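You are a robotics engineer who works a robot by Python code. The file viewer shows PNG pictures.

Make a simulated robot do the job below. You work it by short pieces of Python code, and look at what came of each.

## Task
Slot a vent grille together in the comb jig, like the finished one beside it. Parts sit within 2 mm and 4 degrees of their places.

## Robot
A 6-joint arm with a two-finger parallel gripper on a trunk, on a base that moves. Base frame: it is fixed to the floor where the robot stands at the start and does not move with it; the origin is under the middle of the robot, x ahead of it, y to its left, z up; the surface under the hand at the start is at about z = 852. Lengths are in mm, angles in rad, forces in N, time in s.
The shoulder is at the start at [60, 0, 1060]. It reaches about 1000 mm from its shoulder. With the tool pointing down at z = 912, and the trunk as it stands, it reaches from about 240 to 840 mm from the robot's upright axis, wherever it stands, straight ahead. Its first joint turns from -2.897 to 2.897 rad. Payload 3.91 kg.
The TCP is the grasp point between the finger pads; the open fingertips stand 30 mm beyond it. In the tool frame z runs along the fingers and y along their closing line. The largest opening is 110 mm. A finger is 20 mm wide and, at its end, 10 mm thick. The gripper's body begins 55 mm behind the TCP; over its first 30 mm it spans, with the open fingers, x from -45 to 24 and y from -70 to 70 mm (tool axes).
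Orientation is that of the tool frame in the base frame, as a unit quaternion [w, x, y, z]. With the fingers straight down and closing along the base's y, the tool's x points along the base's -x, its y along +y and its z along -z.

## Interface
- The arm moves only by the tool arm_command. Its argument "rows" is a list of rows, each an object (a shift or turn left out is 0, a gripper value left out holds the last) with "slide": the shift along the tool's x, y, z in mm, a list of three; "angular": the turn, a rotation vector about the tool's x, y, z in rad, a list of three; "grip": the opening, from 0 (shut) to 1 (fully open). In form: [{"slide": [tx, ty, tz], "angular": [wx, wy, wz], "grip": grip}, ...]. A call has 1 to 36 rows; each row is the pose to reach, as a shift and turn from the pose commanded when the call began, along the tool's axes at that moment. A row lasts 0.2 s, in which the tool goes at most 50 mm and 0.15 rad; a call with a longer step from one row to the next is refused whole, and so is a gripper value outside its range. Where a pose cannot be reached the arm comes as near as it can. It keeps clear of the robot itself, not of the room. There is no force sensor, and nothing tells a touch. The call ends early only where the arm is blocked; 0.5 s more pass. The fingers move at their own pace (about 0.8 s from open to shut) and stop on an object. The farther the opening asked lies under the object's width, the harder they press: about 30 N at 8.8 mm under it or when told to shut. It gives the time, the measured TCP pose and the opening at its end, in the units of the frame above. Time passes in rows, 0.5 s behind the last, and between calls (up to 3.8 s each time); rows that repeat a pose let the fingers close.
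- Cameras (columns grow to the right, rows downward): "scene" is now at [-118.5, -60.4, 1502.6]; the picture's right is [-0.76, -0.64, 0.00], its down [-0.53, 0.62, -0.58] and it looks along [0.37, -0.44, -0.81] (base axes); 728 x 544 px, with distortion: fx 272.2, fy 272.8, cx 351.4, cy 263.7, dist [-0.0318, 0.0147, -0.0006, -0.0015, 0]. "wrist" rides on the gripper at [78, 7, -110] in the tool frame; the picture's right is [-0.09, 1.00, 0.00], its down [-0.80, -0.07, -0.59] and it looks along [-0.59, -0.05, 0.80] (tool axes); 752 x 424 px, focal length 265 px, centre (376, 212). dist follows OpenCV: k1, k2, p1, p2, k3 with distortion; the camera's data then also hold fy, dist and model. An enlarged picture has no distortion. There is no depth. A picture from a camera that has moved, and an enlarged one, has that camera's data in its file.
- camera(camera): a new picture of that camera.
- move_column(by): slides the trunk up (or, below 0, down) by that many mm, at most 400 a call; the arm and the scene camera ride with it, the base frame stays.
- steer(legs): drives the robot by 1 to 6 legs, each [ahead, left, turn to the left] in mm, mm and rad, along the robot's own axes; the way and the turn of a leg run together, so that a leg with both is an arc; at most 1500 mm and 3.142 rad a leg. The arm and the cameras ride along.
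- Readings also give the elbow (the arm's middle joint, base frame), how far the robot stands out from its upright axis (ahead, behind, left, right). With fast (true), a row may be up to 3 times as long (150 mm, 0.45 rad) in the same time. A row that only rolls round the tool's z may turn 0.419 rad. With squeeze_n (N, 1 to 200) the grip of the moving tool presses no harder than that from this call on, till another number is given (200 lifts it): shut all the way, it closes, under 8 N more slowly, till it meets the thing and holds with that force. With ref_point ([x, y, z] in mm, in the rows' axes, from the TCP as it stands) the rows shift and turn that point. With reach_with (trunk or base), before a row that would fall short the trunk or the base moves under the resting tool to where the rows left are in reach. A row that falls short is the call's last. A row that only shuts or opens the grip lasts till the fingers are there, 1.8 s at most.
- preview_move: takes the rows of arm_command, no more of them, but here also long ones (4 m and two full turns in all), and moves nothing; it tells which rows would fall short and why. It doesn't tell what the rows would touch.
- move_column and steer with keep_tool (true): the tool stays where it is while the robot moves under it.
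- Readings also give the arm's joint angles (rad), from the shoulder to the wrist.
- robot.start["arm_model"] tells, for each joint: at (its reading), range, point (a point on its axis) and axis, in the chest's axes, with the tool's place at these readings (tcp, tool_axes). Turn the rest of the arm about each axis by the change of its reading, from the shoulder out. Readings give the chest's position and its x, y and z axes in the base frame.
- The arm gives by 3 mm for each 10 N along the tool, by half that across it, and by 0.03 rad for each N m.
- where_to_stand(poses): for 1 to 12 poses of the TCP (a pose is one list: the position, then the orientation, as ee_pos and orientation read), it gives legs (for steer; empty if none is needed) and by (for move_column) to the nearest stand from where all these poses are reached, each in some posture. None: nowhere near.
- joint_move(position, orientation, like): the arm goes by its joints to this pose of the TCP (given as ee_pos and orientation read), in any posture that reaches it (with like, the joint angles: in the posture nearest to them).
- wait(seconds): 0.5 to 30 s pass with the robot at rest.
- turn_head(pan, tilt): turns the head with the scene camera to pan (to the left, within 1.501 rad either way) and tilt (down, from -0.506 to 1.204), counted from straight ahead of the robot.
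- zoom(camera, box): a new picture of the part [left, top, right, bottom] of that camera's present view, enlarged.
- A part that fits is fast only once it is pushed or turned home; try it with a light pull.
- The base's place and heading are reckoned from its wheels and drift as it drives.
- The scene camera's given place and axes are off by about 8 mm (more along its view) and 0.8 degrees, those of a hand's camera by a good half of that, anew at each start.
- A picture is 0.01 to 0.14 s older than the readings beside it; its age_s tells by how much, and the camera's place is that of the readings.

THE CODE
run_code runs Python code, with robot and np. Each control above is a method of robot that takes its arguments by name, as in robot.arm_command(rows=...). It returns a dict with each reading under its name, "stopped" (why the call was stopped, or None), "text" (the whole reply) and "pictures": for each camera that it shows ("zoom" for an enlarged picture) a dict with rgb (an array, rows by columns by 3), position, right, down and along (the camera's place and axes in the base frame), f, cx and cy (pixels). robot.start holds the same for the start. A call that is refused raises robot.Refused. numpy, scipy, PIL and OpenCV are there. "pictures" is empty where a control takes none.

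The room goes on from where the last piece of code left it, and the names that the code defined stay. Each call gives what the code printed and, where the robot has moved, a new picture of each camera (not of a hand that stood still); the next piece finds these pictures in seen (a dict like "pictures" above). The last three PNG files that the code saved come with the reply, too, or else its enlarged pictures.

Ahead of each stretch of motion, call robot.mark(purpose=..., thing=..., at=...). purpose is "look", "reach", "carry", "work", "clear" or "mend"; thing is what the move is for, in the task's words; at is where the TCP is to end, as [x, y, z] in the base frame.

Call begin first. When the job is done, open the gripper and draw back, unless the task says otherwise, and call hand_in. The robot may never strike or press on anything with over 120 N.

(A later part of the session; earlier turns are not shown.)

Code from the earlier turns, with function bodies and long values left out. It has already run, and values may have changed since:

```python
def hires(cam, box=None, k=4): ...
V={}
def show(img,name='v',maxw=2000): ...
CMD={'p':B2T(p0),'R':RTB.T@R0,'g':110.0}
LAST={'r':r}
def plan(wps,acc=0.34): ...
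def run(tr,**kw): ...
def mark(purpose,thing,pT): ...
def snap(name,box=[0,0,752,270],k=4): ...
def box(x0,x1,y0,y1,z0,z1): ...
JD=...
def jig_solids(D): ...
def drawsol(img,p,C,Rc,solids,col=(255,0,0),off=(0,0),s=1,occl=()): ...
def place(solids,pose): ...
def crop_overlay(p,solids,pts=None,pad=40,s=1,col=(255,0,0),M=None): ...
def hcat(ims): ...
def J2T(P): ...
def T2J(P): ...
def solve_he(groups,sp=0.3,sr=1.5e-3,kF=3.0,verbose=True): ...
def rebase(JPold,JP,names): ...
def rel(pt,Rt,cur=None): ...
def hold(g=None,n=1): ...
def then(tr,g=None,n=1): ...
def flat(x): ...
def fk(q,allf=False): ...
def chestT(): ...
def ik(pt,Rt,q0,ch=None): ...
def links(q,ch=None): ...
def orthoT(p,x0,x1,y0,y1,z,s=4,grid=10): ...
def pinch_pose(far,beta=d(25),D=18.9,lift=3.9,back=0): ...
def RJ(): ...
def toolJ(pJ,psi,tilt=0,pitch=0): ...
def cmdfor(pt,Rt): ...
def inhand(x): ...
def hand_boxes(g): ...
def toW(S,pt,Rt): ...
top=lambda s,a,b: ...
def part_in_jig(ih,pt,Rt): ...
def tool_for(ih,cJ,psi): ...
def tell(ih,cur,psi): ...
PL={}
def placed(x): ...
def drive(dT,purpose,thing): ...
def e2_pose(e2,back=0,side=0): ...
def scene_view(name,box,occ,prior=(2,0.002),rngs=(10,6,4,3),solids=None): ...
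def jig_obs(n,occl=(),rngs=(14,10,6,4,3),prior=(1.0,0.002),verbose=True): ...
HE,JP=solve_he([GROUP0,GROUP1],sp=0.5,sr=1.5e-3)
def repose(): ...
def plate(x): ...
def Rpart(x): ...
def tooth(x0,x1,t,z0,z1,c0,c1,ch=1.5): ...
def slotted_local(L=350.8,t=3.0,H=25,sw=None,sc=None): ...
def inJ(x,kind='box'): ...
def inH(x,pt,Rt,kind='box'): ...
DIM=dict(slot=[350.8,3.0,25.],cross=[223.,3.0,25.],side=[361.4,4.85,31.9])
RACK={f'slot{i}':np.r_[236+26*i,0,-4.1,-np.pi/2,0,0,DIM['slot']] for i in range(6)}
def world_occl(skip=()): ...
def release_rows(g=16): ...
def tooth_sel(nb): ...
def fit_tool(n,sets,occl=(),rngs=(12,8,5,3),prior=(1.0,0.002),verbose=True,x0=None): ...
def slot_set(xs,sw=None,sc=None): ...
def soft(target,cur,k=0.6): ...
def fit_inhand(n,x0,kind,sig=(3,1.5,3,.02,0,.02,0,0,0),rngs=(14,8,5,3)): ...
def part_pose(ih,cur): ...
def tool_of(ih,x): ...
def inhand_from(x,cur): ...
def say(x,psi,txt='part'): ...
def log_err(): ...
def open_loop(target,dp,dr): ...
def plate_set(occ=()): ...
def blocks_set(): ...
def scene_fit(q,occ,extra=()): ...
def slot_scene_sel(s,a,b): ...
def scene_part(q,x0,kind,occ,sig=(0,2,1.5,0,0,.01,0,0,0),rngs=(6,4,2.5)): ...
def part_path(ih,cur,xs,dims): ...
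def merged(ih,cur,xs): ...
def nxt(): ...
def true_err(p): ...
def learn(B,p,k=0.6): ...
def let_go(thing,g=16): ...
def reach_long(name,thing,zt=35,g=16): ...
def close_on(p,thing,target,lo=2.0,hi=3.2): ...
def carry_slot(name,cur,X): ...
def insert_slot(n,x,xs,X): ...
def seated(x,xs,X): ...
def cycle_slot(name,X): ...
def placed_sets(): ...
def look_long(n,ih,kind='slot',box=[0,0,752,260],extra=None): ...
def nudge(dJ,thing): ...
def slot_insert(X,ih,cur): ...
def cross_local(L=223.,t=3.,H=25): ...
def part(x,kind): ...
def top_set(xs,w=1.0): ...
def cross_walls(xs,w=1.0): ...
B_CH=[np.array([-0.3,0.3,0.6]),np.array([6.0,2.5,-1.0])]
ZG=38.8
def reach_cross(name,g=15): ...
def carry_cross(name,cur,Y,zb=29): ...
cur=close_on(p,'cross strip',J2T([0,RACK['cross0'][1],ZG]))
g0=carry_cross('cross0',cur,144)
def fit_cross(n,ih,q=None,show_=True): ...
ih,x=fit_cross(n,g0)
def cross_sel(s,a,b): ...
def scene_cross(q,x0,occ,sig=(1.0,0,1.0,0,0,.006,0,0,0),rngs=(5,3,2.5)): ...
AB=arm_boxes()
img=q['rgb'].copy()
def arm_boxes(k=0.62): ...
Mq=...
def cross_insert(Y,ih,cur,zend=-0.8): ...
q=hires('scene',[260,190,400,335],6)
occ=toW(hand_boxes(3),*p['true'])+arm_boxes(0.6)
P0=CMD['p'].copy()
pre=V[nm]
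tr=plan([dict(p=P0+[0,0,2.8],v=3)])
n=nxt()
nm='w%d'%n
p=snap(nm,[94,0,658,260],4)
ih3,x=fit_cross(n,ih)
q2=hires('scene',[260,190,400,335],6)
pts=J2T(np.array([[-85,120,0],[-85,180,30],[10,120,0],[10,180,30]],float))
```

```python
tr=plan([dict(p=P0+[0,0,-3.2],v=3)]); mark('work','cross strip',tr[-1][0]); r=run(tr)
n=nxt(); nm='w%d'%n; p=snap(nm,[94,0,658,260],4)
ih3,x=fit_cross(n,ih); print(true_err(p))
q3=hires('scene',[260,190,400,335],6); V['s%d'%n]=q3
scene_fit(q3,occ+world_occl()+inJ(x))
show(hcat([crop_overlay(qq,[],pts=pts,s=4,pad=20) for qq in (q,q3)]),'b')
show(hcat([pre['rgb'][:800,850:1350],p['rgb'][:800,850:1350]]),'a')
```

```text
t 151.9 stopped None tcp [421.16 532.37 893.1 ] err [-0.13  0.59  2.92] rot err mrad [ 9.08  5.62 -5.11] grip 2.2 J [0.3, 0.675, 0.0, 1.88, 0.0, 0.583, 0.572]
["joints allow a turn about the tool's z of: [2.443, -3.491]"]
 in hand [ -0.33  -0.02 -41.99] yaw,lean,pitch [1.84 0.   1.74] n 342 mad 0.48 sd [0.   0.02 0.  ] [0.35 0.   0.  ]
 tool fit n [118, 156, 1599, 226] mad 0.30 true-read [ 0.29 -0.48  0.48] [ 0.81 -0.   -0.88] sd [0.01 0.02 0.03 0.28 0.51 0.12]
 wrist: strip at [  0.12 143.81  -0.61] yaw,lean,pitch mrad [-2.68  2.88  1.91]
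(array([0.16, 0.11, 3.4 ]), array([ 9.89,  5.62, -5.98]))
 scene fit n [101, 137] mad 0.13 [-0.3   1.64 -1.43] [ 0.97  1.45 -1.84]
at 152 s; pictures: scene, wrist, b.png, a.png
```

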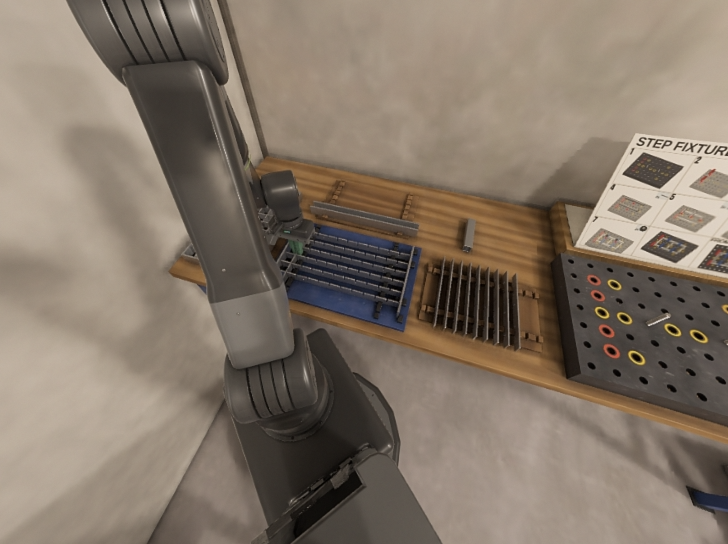

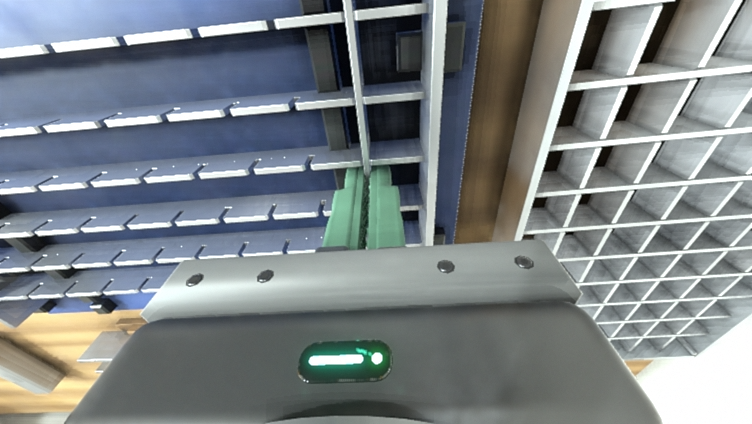

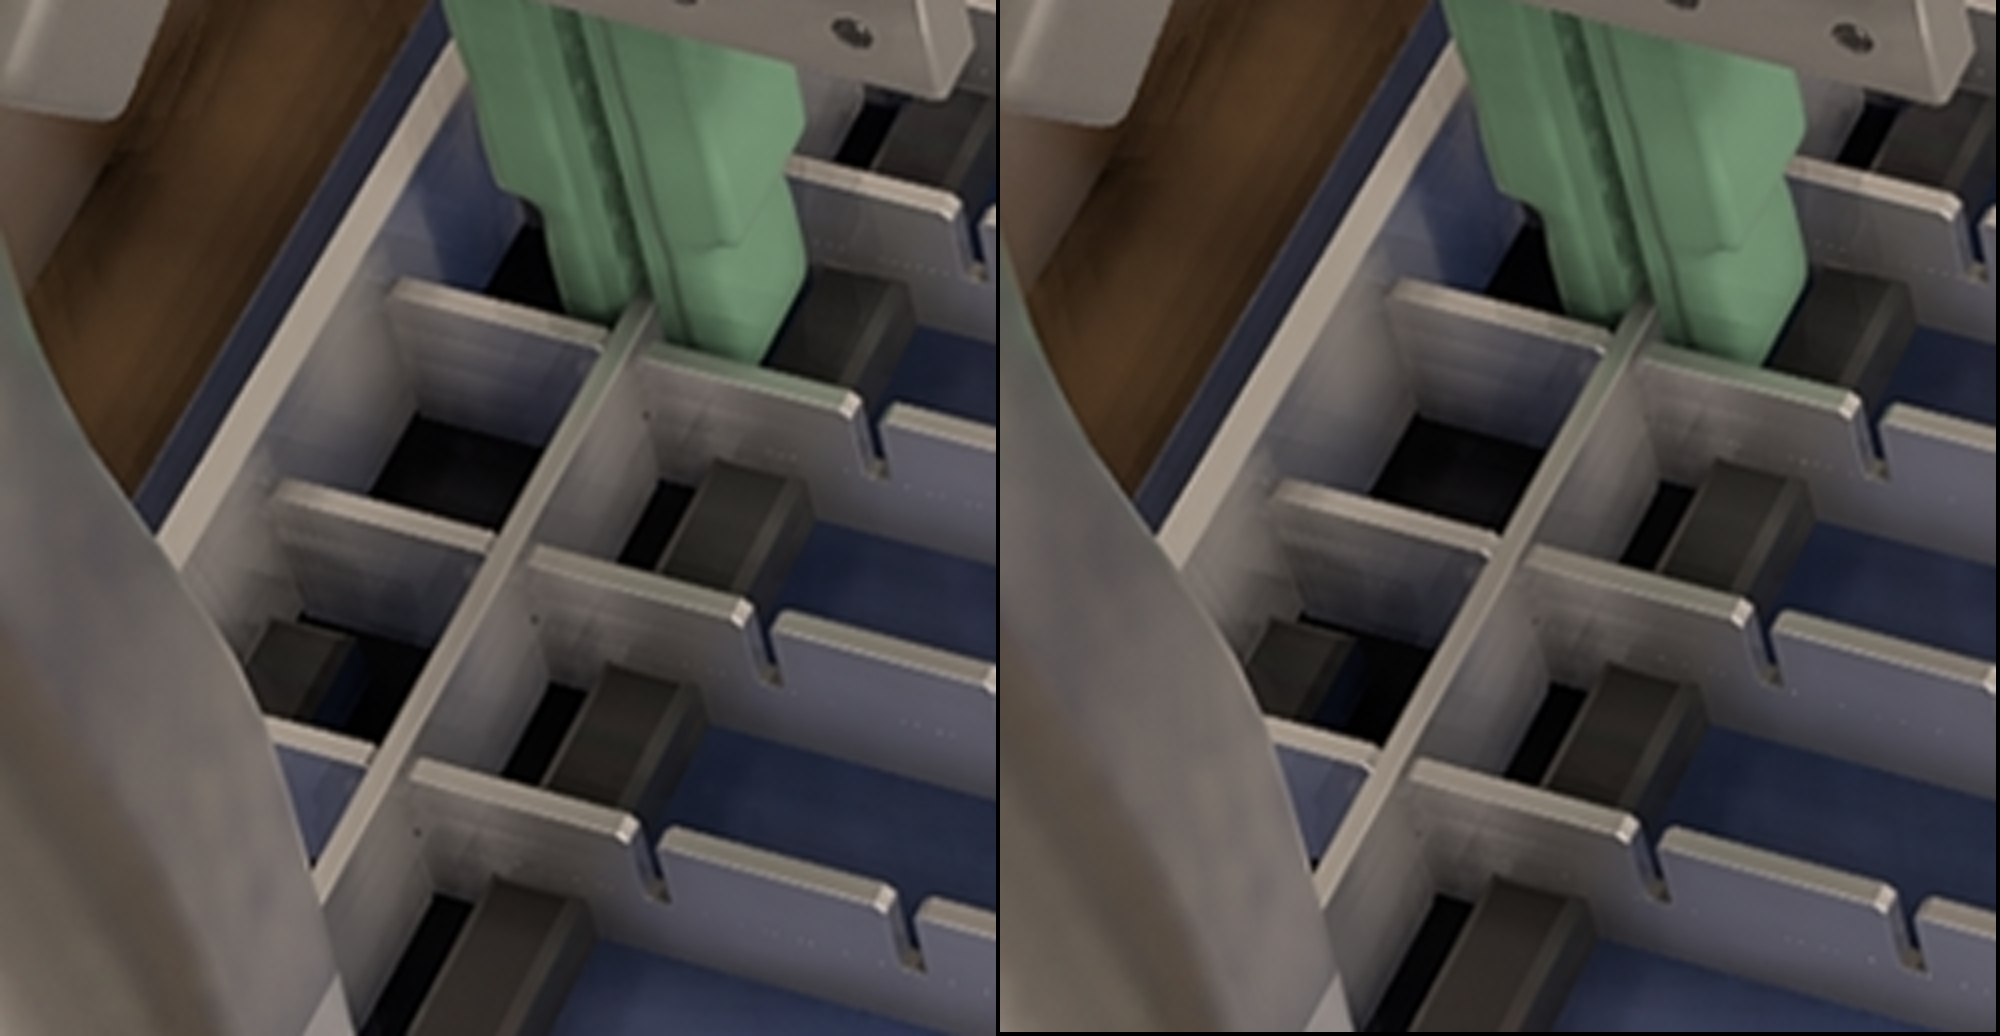

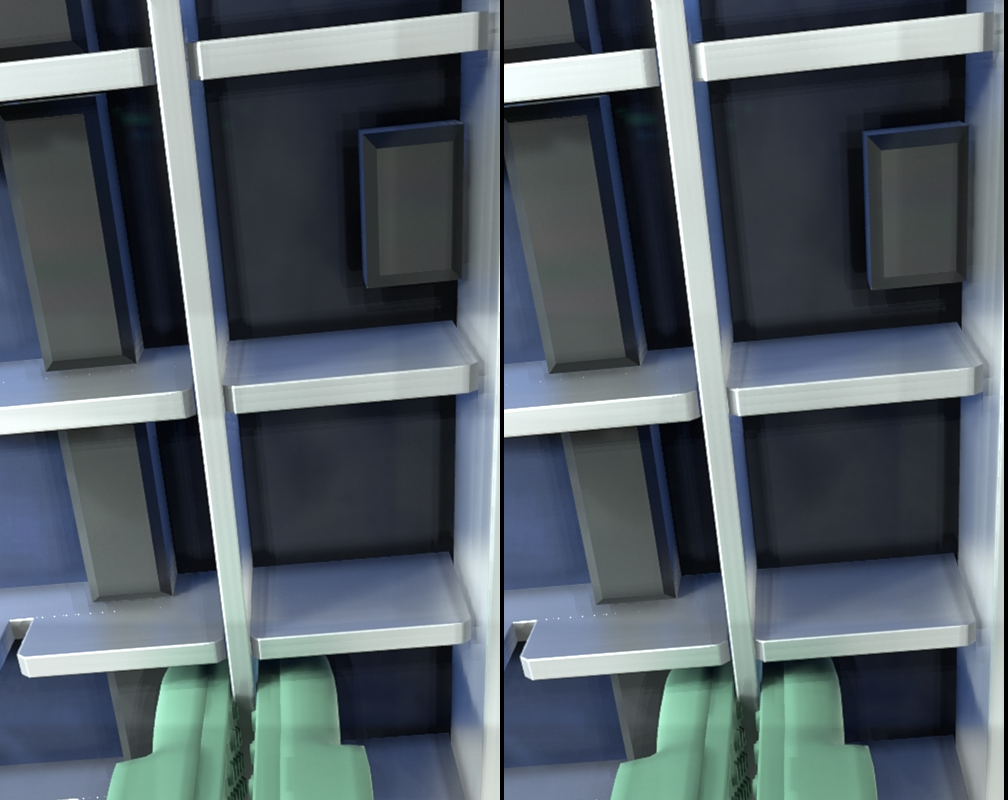

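```python
Pp=CMD['p'].copy(); pressed=V[nm]
tr=plan([dict(p=Pp+[0,0,4.0],v=3)]); mark('work','cross strip',tr[-1][0]); r=run(tr)
n=nxt(); nm='w%d'%n; p=snap(nm,[94,0,658,260],4)
ih3,x=fit_cross(n,ih); print(true_err(p))
q4=hires('scene',[260,190,400,335],6); V['s%d'%n]=q4
scene_fit(q4,occ+world_occl()+inJ(x))
show(hcat([crop_overlay(qq,[],pts=pts,s=4,pad=20) for qq in (q3,q4)]),'b')
```

```text
t 152.6 stopped None tcp [420.9  531.28 895.3 ] err [-0.39 -0.49  1.12] rot err mrad [ 9.08  5.62 -5.11] grip 2.2 J [0.3, 0.672, 0.0, 1.88, 0.0, 0.586, 0.572]
["joints allow a turn about the tool's z of: [2.443, -3.491]"]
 in hand [ -0.33  -0.02 -41.99] yaw,lean,pitch [2.12 0.   1.74] n 341 mad 0.42 sd [0.   0.02 0.  ] [0.35 0.   0.  ]
 tool fit n [118, 167, 1606, 226] mad 0.31 true-read [ 0.55  0.72 -0.55] [ 0.57 -0.52 -1.13] sd [0.01 0.02 0.03 0.27 0.53 0.12]
 wrist: strip at [  0.13 143.91   0.56] yaw,lean,pitch mrad [-2.66  2.64  1.4 ]
(array([0.16, 0.23, 0.57]), array([ 9.66,  5.1 , -6.23]))
 scene fit n [102, 137] mad 0.13 [-0.41  1.65 -1.5 ] [ 0.99  1.48 -1.82]
at 153 s; pictures: scene, wrist, b.png
```

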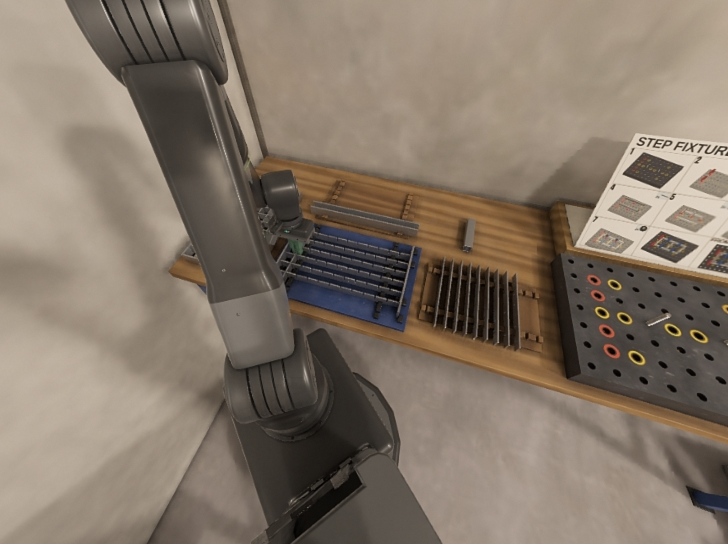

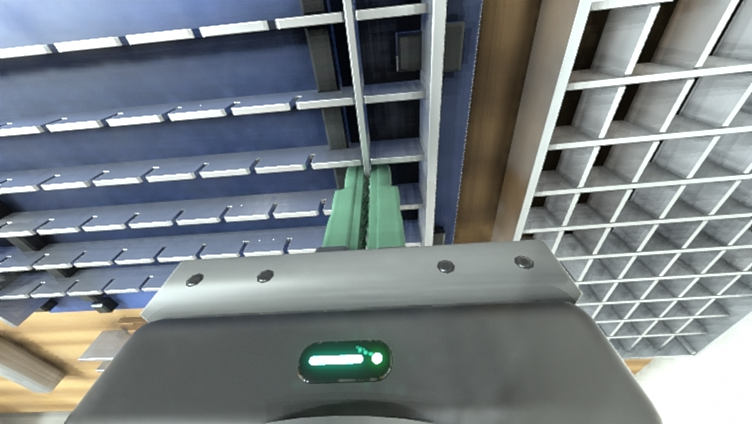

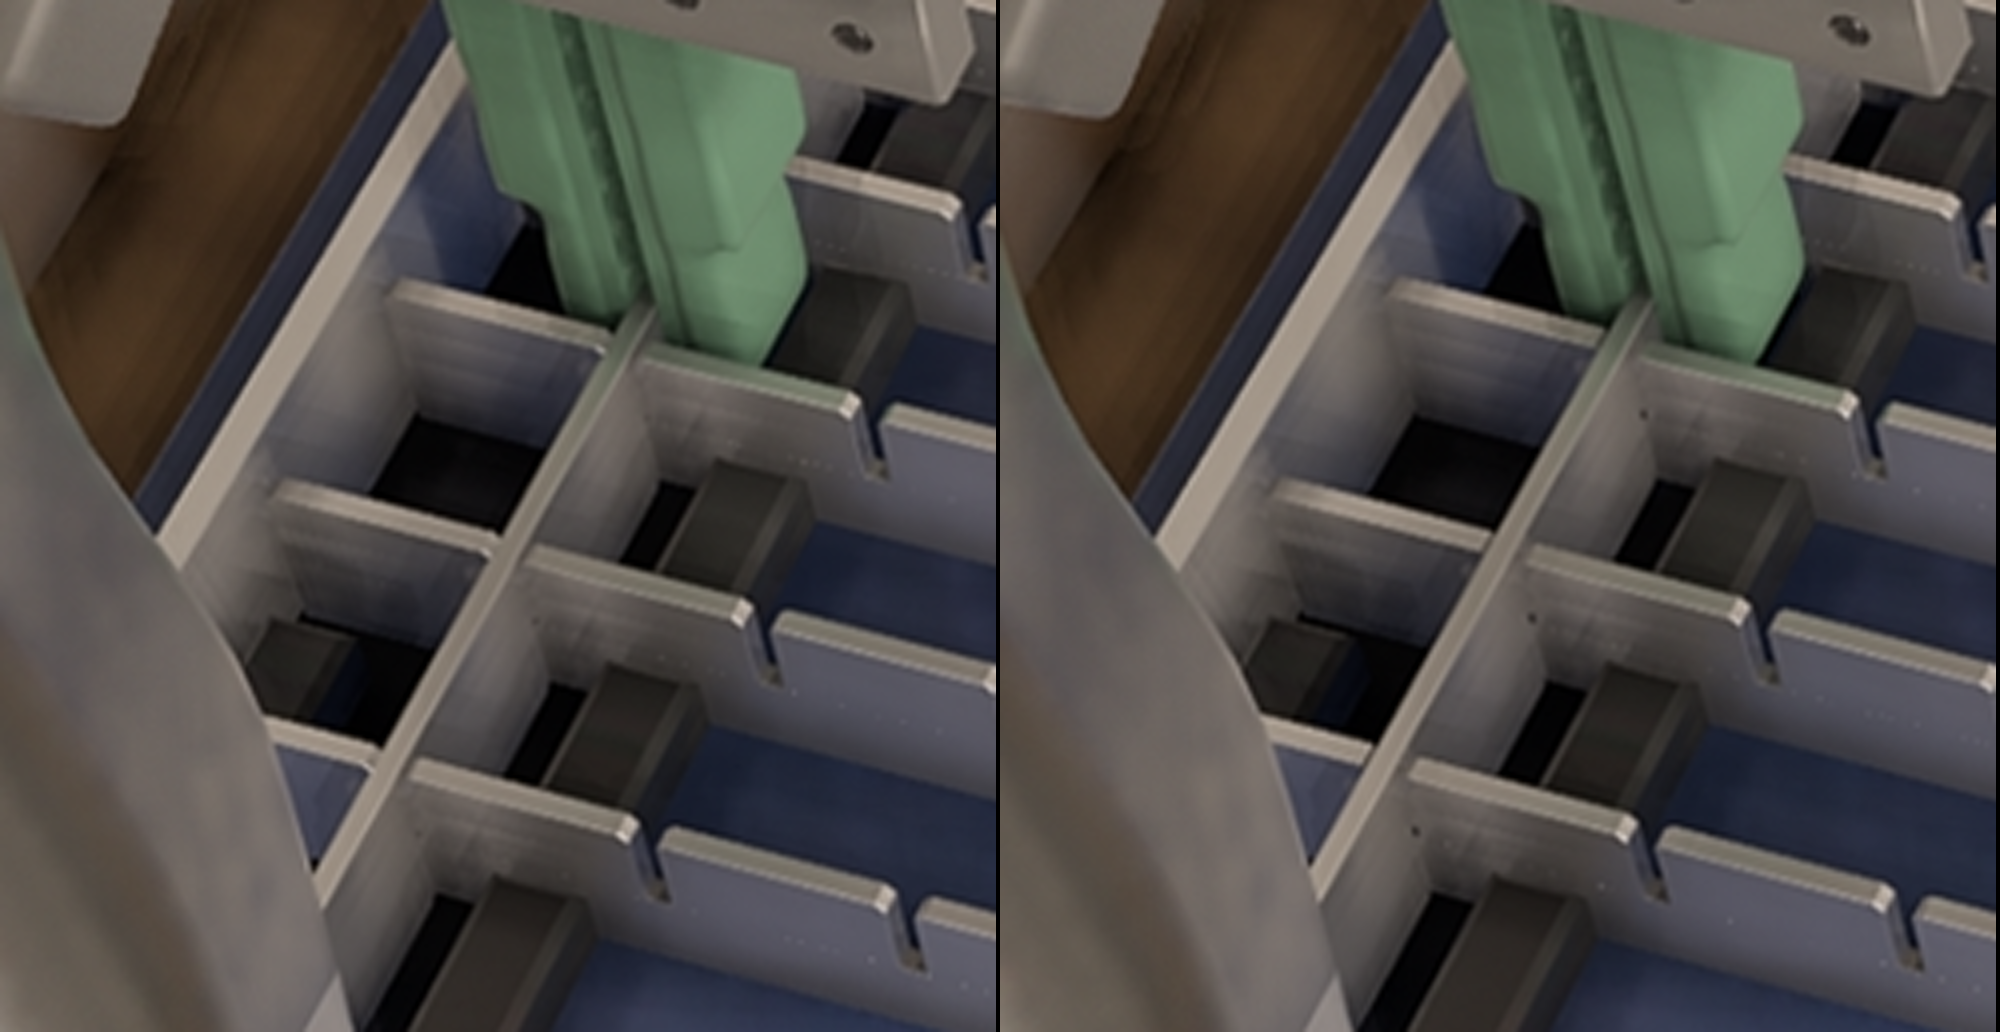

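```python
tr=plan([dict(p=CMD['p']+[0,0,-2.6],v=3)]); mark('work','cross strip',tr[-1][0]); r=run(tr)
PL['cross0']=np.r_[0.1,143.9,0,0,0,0,DIM['cross']]
let_go('cross strip',15)
p=reach_cross('cross1')
show(p['rgb'],'a')
```

```text
t 153.2 stopped None tcp [420.66 531.61 893.8 ] err [-0.63 -0.16  2.22] rot err mrad [ 9.08  5.62 -5.11] grip 2.2 J [0.3, 0.675, 0.0, 1.88, 0.0, 0.585, 0.572]
["joints allow a turn about the tool's z of: [2.443, -3.491]"]
t 153.9 stopped None tcp [420.39 531.45 892.7 ] err [-0.9  -0.33  1.12] rot err mrad [ 0.98  4.06 -1.49] grip 15.1 J [0.298, 0.677, 0.0, 1.88, -0.007, 0.586, 0.576]
["joints allow a turn about the tool's z of: [2.443, -3.491]"]
t 158.3 stopped None tcp [422.25 112.74 890.9 ] err [-0.39 -2.51 -0.96] rot err mrad [ 5.38  0.26 -1.59] grip 15.1 J [1.351, 0.747, 0.0, 1.723, -0.005, 0.668, -0.478]
["joints allow a turn about the tool's z of: [3.491, -2.443]"]
 tool fit n [1232, 171, 0, 488] mad 0.37 true-read [0.37 1.93 0.49] [-0.89  1.19  0.41] sd [0.02 0.01 0.02 0.09 0.28 0.12]
 true-cmd [-0.02 -0.58 -0.47] [ 4.48  1.45 -1.18]
 tool at [ 0.09 -1.06 38.33]
at 158 s; pictures: scene, wrist, a.png
```

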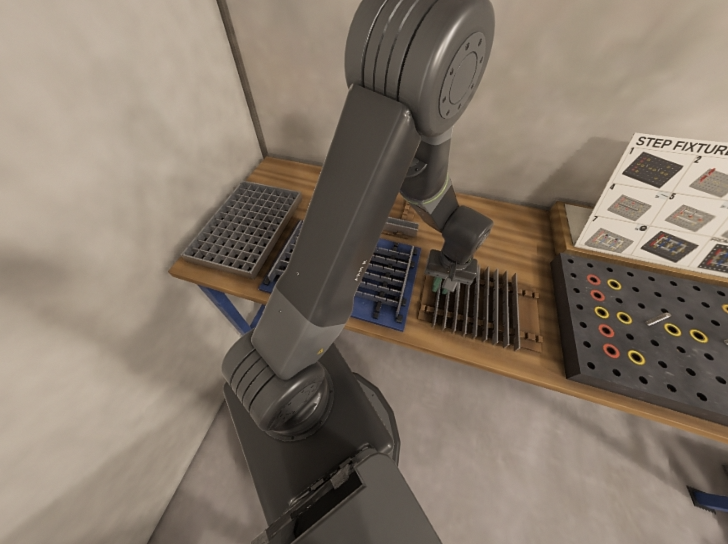

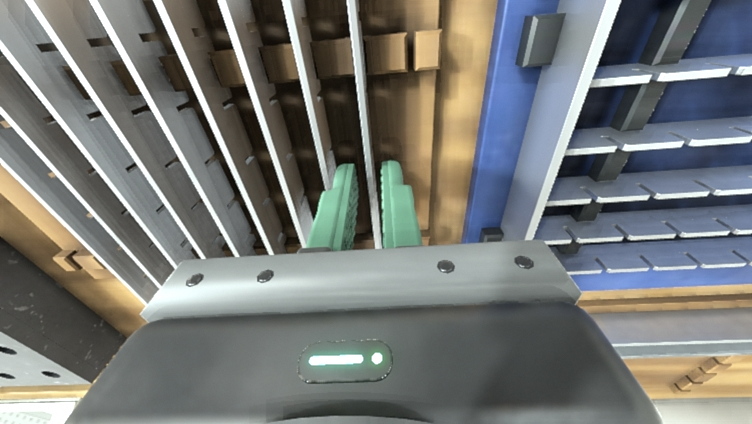

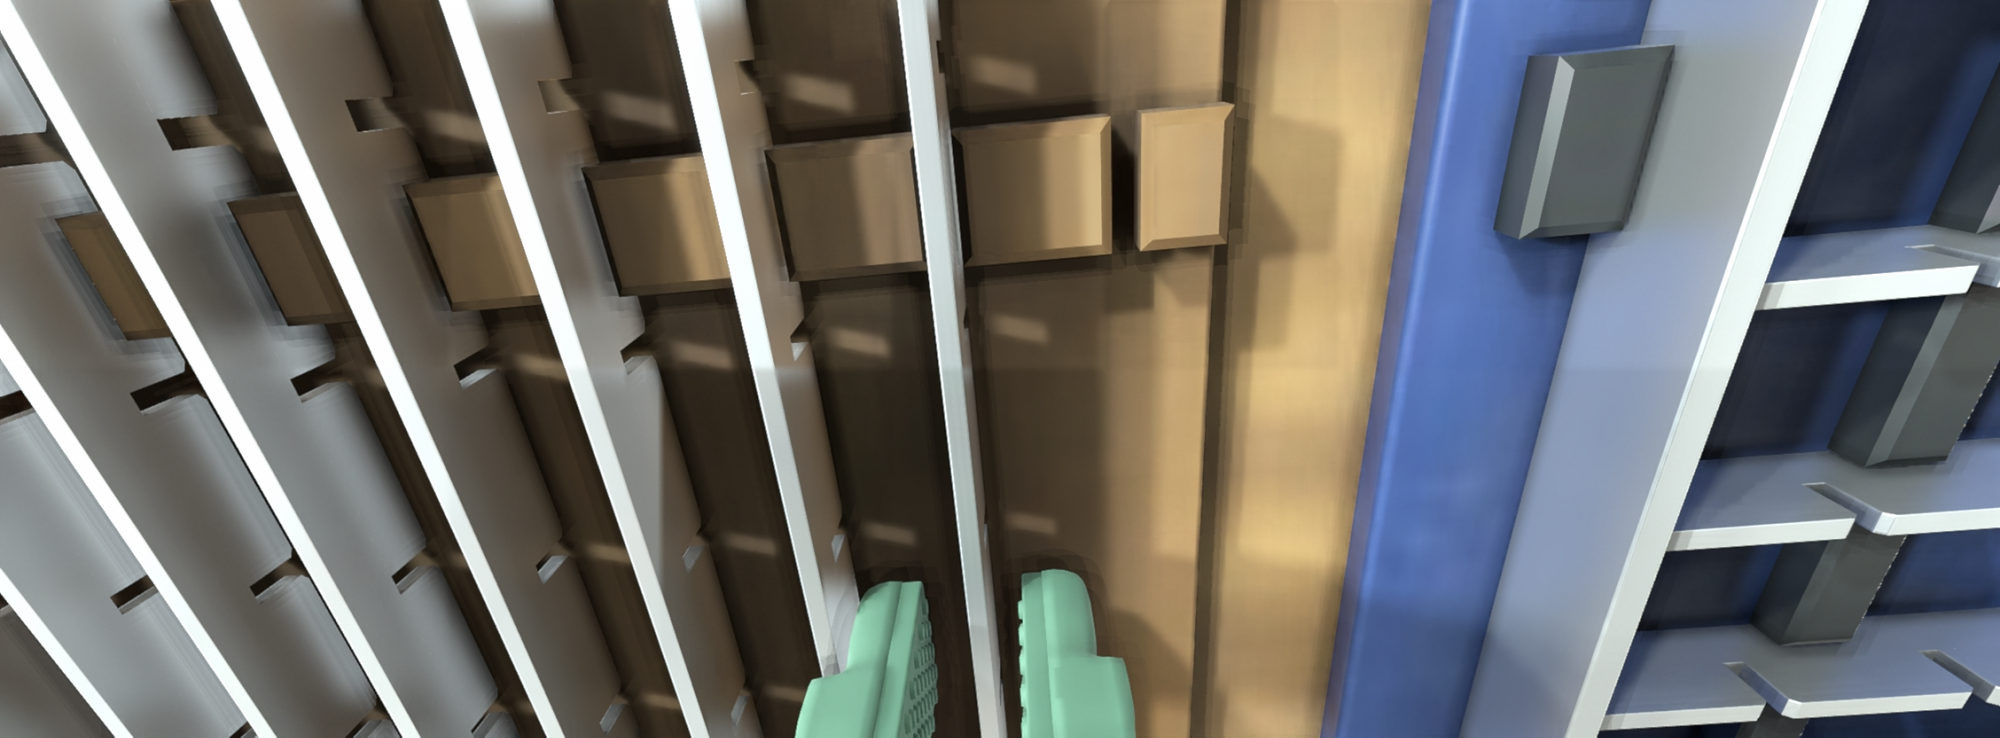

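```python
def look_cross(ih,scene=True,ybox=None):
    n=nxt(); nm='w%d'%n; p=snap(nm,[94,0,658,260],4)
    ih,x=fit_cross(n,ih); print('  true-cmd',*true_err(p))
    if scene:
        q=hires('scene',[270,190,410,335],6); V['s%d'%n]=q
        occ=toW(hand_boxes(3),*p['true'])+arm_boxes(0.62)
        scene_fit(q,occ+world_occl()+inJ(x))
        pts=J2T(np.array([[-115,x[1]-25,0],[-115,x[1]+15,x[2]+30],[60,x[1]-25,0],[60,x[1]+15,x[2]+30]],float))
        a=crop_overlay(q,[],pts=pts,s=3,pad=20); b=crop_overlay(q,inJ(x,'cross'),pts=pts,s=3,pad=20)
        show(hcat([a,b]),'b')
    pts=J2T(np.array([[-88,x[1]-25,25],[-88,x[1]+25,25],[20,x[1]-25,25],[20,x[1]+25,25]],float))
    show(hcat([crop_overlay(p,[],pts=pts,s=1.3,pad=10),crop_overlay(p,inJ(x,'cross'),pts=pts,s=1.3,pad=10)]),'a')
    return p,ih,x
cur=close_on(p,'cross strip',J2T([0,RACK['cross1'][1],ZG]))
g0=carry_cross('cross1',cur,112)
p,ih,x=look_cross(g0)
```

```text
t 159.6 stopped None tcp [422.34 114.24 891.3 ] err [-0.31 -1.01 -0.56] rot err mrad [ 8.15  3.77 -1.6 ] grip 1.7 J [1.349, 0.749, 0.0, 1.721, -0.003, 0.67, -0.478]
["joints allow a turn about the tool's z of: [3.491, -2.443]"]
Traceback (most recent call last):
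  File "code87", line 14, in <module>
    cur=close_on(p,'cross strip',J2T([0,RACK['cross1'][1],ZG]))
  File "code65", line 30, in close_on
    mark('reach',thing,P); r=run(tr); assert lo<r['grip_width']<hi
                                             ^^^^^^^^^^^^^^^^^^^^^
AssertionError
at 160 s; pictures: scene, wrist
```

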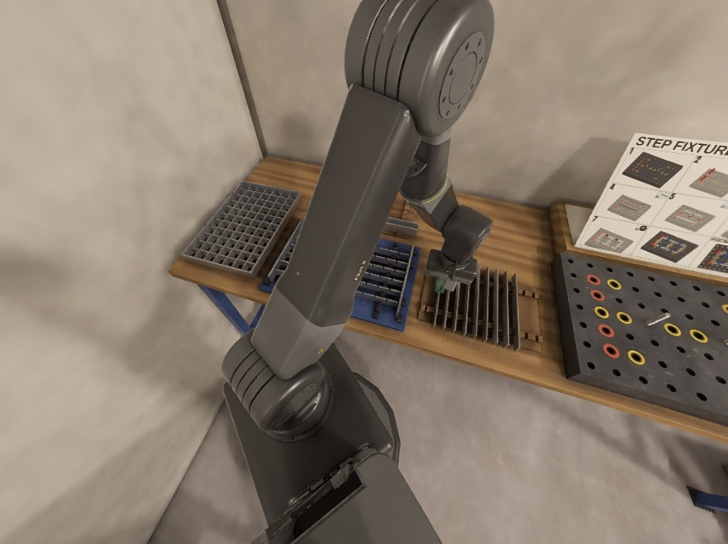

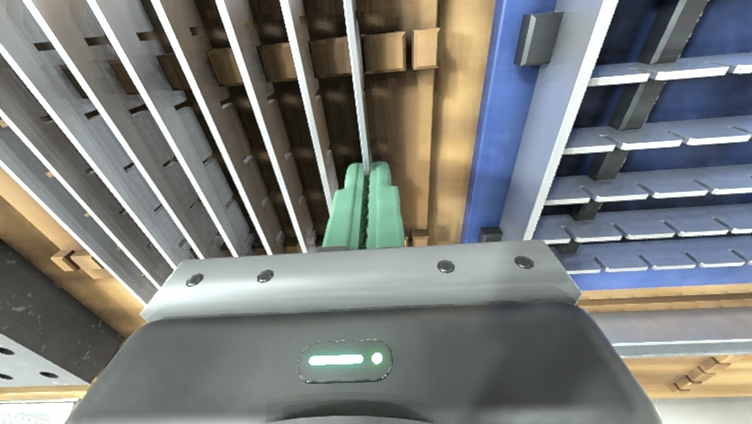

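```python
def fit_rack():
    n=nxt(); p=snap('w%d'%n,[94,0,658,208],4)
    xs=[RACK[k] for k in RACK if k.startswith('cross')]; pl=[placed(v) for v in PL.values()]
    sets=[top_set(xs),dict(blocks_set(),occ=pl+[placed(x) for x in xs]),plate_set(pl+place(jig_solids(JD),JP)+[placed(x) for x in xs]),cross_walls(xs,0.5)]
    fit_tool('w%d'%n,sets,prior=(0.8,0.0015)); print(' tool at',T2J(p['true'][0])); assert p['mad']<1.0
    return p
def carry_cross(name,cur,Y,zb=29):
    g0=inhand_from(RACK[name],cur); g0[1]=0.0; g0[3]=0.002; g0[4]=0; say(g0,0,'in hand guess')
    hov=np.r_[0,Y,zb,0,0,0,DIM['cross']]; w=open_loop(tool_of(g0,hov),*B_CH)
    up=J2T([0,0,ZG+4.2+44])[2]
    tr=plan([dict(p=np.r_[CMD['p'][:2],up],v=20,b=16),dict(p=np.r_[w['p'][:2],up],R=w['R'],v=42,b=10),dict(p=w['p'],v=9)])
    RACK.pop(name); mark('carry','cross strip',w['p']); r=run(tr); assert not r['stopped'] and r['grip_width']>1.3
    return g0
p=fit_rack(); cur=p['true']
g0=carry_cross('cross1',cur,112)
p,ih,x=look_cross(g0)
```

```text
tool fit n [1113, 178, 0, 463] mad 0.39 true-read [0.83 1.3  0.13] [-2.24 -1.    0.67] sd [0.02 0.01 0.02 0.1  0.28 0.11]
 tool at [   0.63 -272.64   38.37]
 in hand guess at [ -0.54   0.   -42.57] yaw,lean,pitch mrad [ 2.    0.   -0.99]
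t 163.4 stopped None tcp [420.85 500.47 925.  ] err [-0.97  0.59  1.42] rot err mrad [6.07 3.45 0.46] grip 2.0 J [0.37, 0.586, 0.0, 1.899, -0.003, 0.658, 0.499]
["joints allow a turn about the tool's z of: [2.443, -3.491]"]
 in hand [ -0.54   0.03 -42.57] yaw,lean,pitch [ 2.1   0.   -0.99] n 335 mad 0.21 sd [0.   0.02 0.  ] [0.34 0.   0.  ]
 tool fit n [119, 228, 2152, 237, 237] mad 0.26 true-read [ 1.07  0.3  -0.65] [-0.32  0.5  -0.83] sd [0.02 0.02 0.02 0.18 0.4  0.09]
 wrist: strip at [  0.2  112.51  29.53] yaw,lean,pitch mrad [ 2.09 -0.89  0.66]
  true-cmd [0.11 0.89 0.77] [ 5.76  3.94 -0.37]
 scene fit n [118, 152] mad 0.18 [-0.37  1.57 -1.67] [ 0.87  1.46 -2.35]
at 163 s; pictures: scene, wrist, b.png, a.png
```

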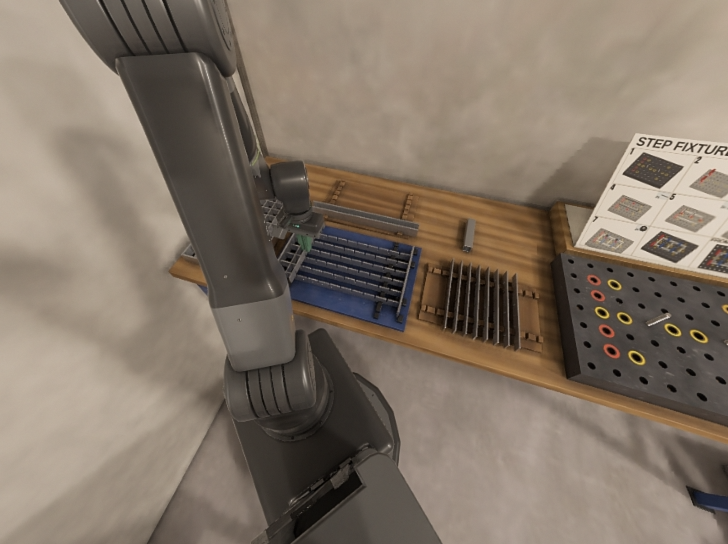

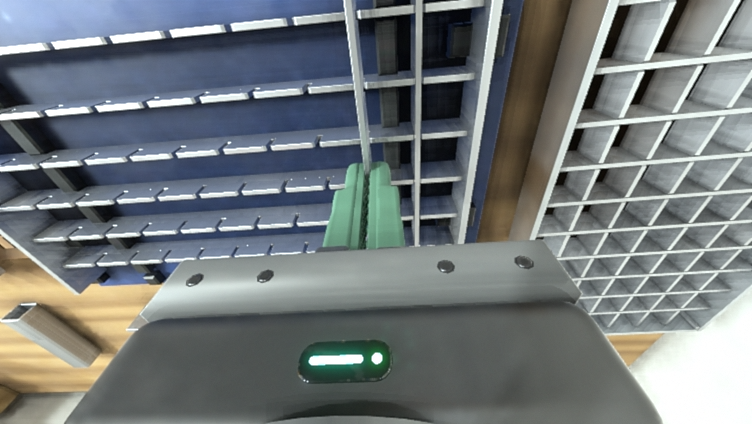

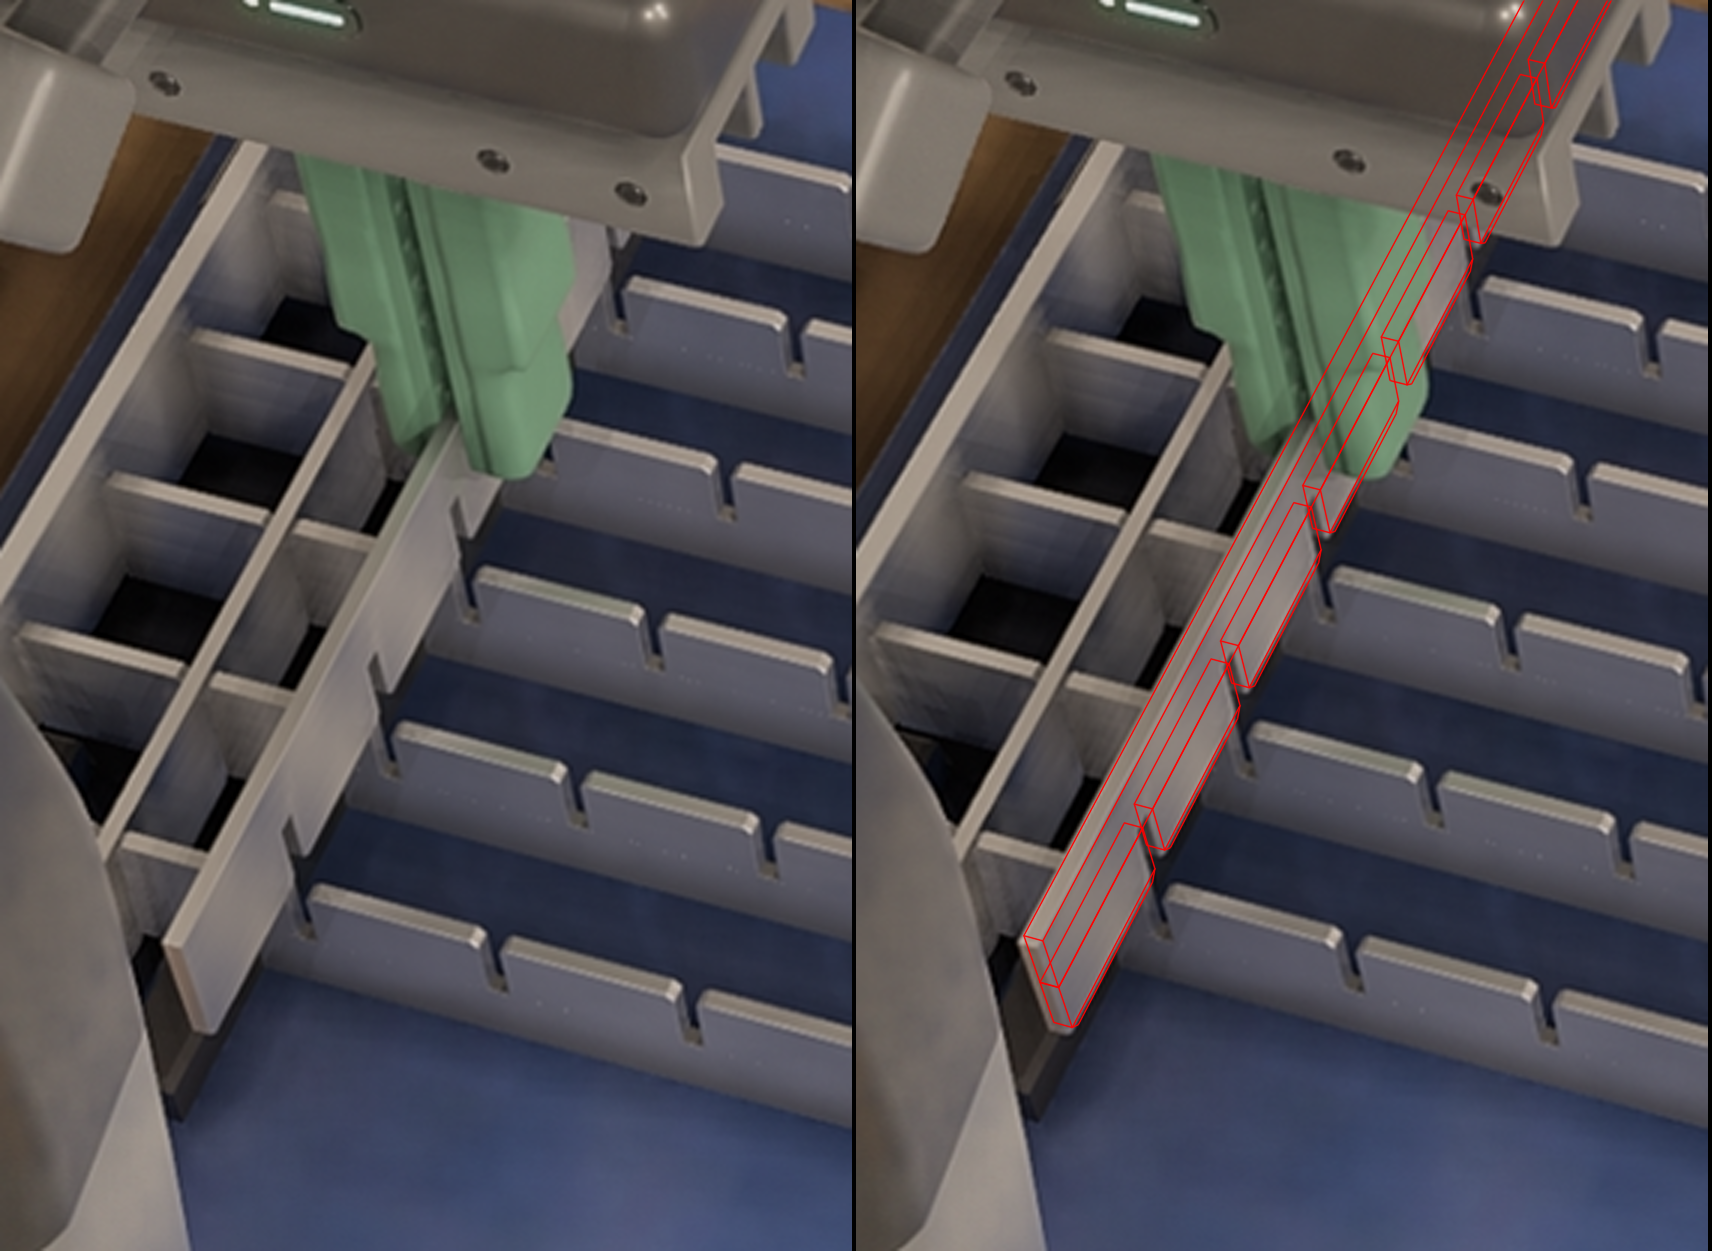

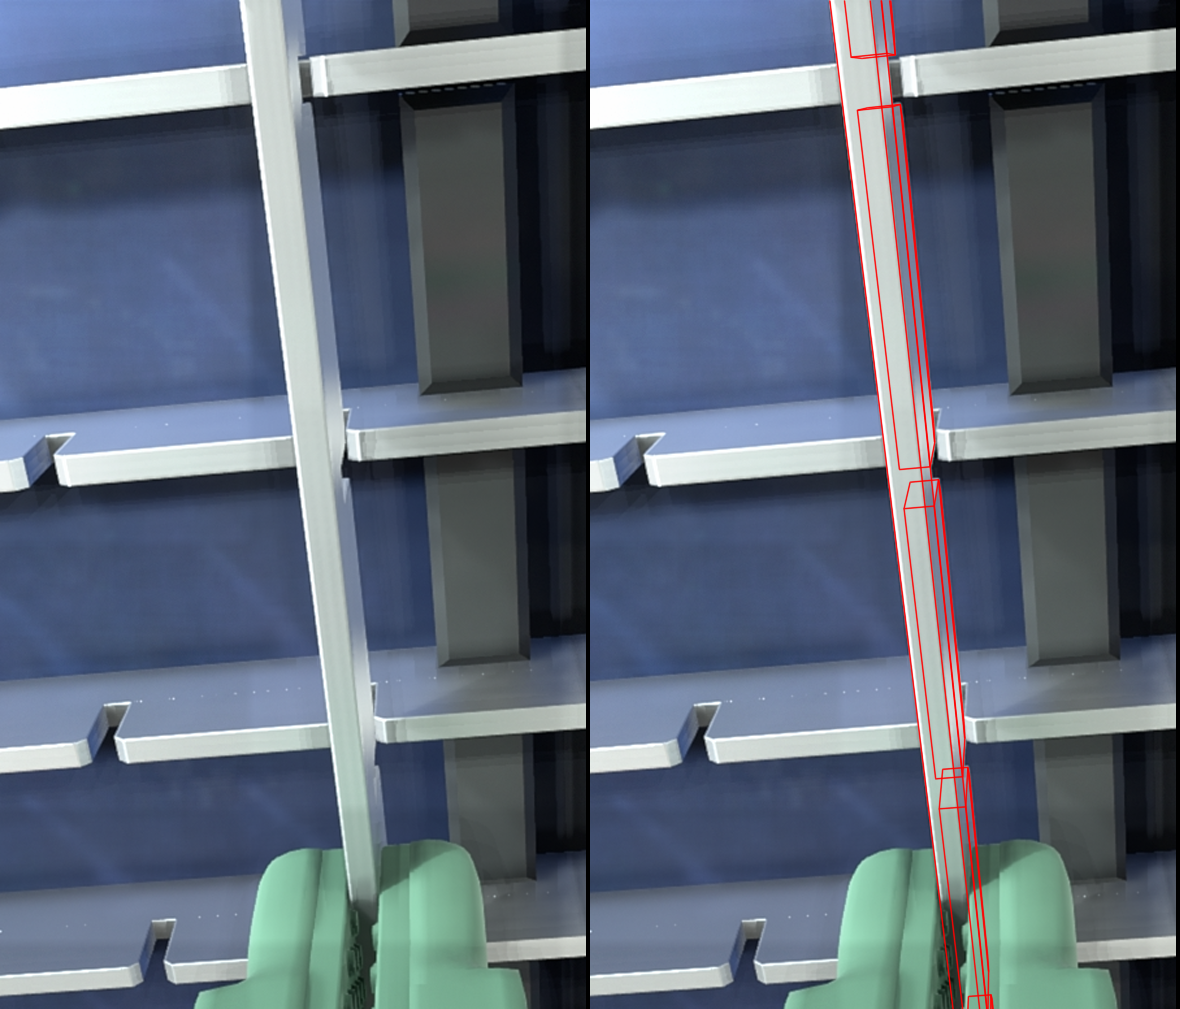

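```python
learn(B_CH,p)
tr=plan(cross_insert(112,ih,p['true'],zend=-4.0)); mark('carry','cross strip',tr[-1][0]); r=run(tr)
p,ih,x=look_cross(ih); e1=true_err(p)[0][2]; z1=x[2]
assert -1.5<x[2]<0.6
tr=plan([dict(p=CMD['p']+[0,0,(e1-0.75)+1.1],v=3)]); mark('work','cross strip',tr[-1][0]); r=run(tr)
p,ih,x=look_cross(ih,scene=False); print('rise',x[2]-z1)
```

```text
true-cmd [0.11 0.89 0.77] [ 5.76  3.94 -0.37]
t 165.1 stopped None tcp [420.5  498.67 895.7 ] err [-1.1  -0.61  5.64] rot err mrad [7.31 4.72 1.82] grip 2.0 J [0.374, 0.661, 0.0, 1.911, -0.002, 0.571, 0.494]
["joints allow a turn about the tool's z of: [2.443, -3.491]"]
 in hand [ -0.54   0.04 -42.57] yaw,lean,pitch [ 2.14  0.   -0.99] n 340 mad 0.26 sd [0.   0.02 0.  ] [0.33 0.   0.  ]
 tool fit n [120, 197, 1891, 238, 209] mad 0.29 true-read [ 1.09  0.91 -1.16] [-2.99 -1.46 -0.53] sd [0.01 0.01 0.02 0.2  0.38 0.1 ]
 wrist: strip at [ -0.09 111.35  -0.29] yaw,lean,pitch mrad [ 2.43 -1.76 -0.44]
  true-cmd [-0.01  0.3   4.48] [4.31 3.26 1.29]
 scene fit n [112, 151] mad 0.15 [-0.12  1.12 -1.83] [ 0.48  0.95 -2.2 ]
t 165.8 stopped None tcp [420.39 499.16 896.9 ] err [-1.21 -0.12  2.01] rot err mrad [5.49 3.87 1.82] grip 2.0 J [0.374, 0.656, 0.0, 1.913, -0.003, 0.574, 0.497]
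["joints allow a turn about the tool's z of: [2.443, -3.491]"]
 in hand [ -0.54   0.03 -42.57] yaw,lean,pitch [ 2.5   0.   -0.99] n 340 mad 0.31 sd [0.   0.02 0.  ] [0.34 0.   0.  ]
 tool fit n [120, 198, 1880, 238, 190] mad 0.29 true-read [ 1.17  0.38 -1.3 ] [-2.26 -0.67 -1.09] sd [0.01 0.02 0.02 0.2  0.39 0.1 ]
 wrist: strip at [ -0.12 111.26   0.77] yaw,lean,pitch mrad [ 2.23 -2.84 -0.5 ]
  true-cmd [-0.04  0.26  0.71] [3.23 3.2  0.73]
rise 1.0639818698899963
at 166 s; pictures: scene, wrist, b.png, a.png
```

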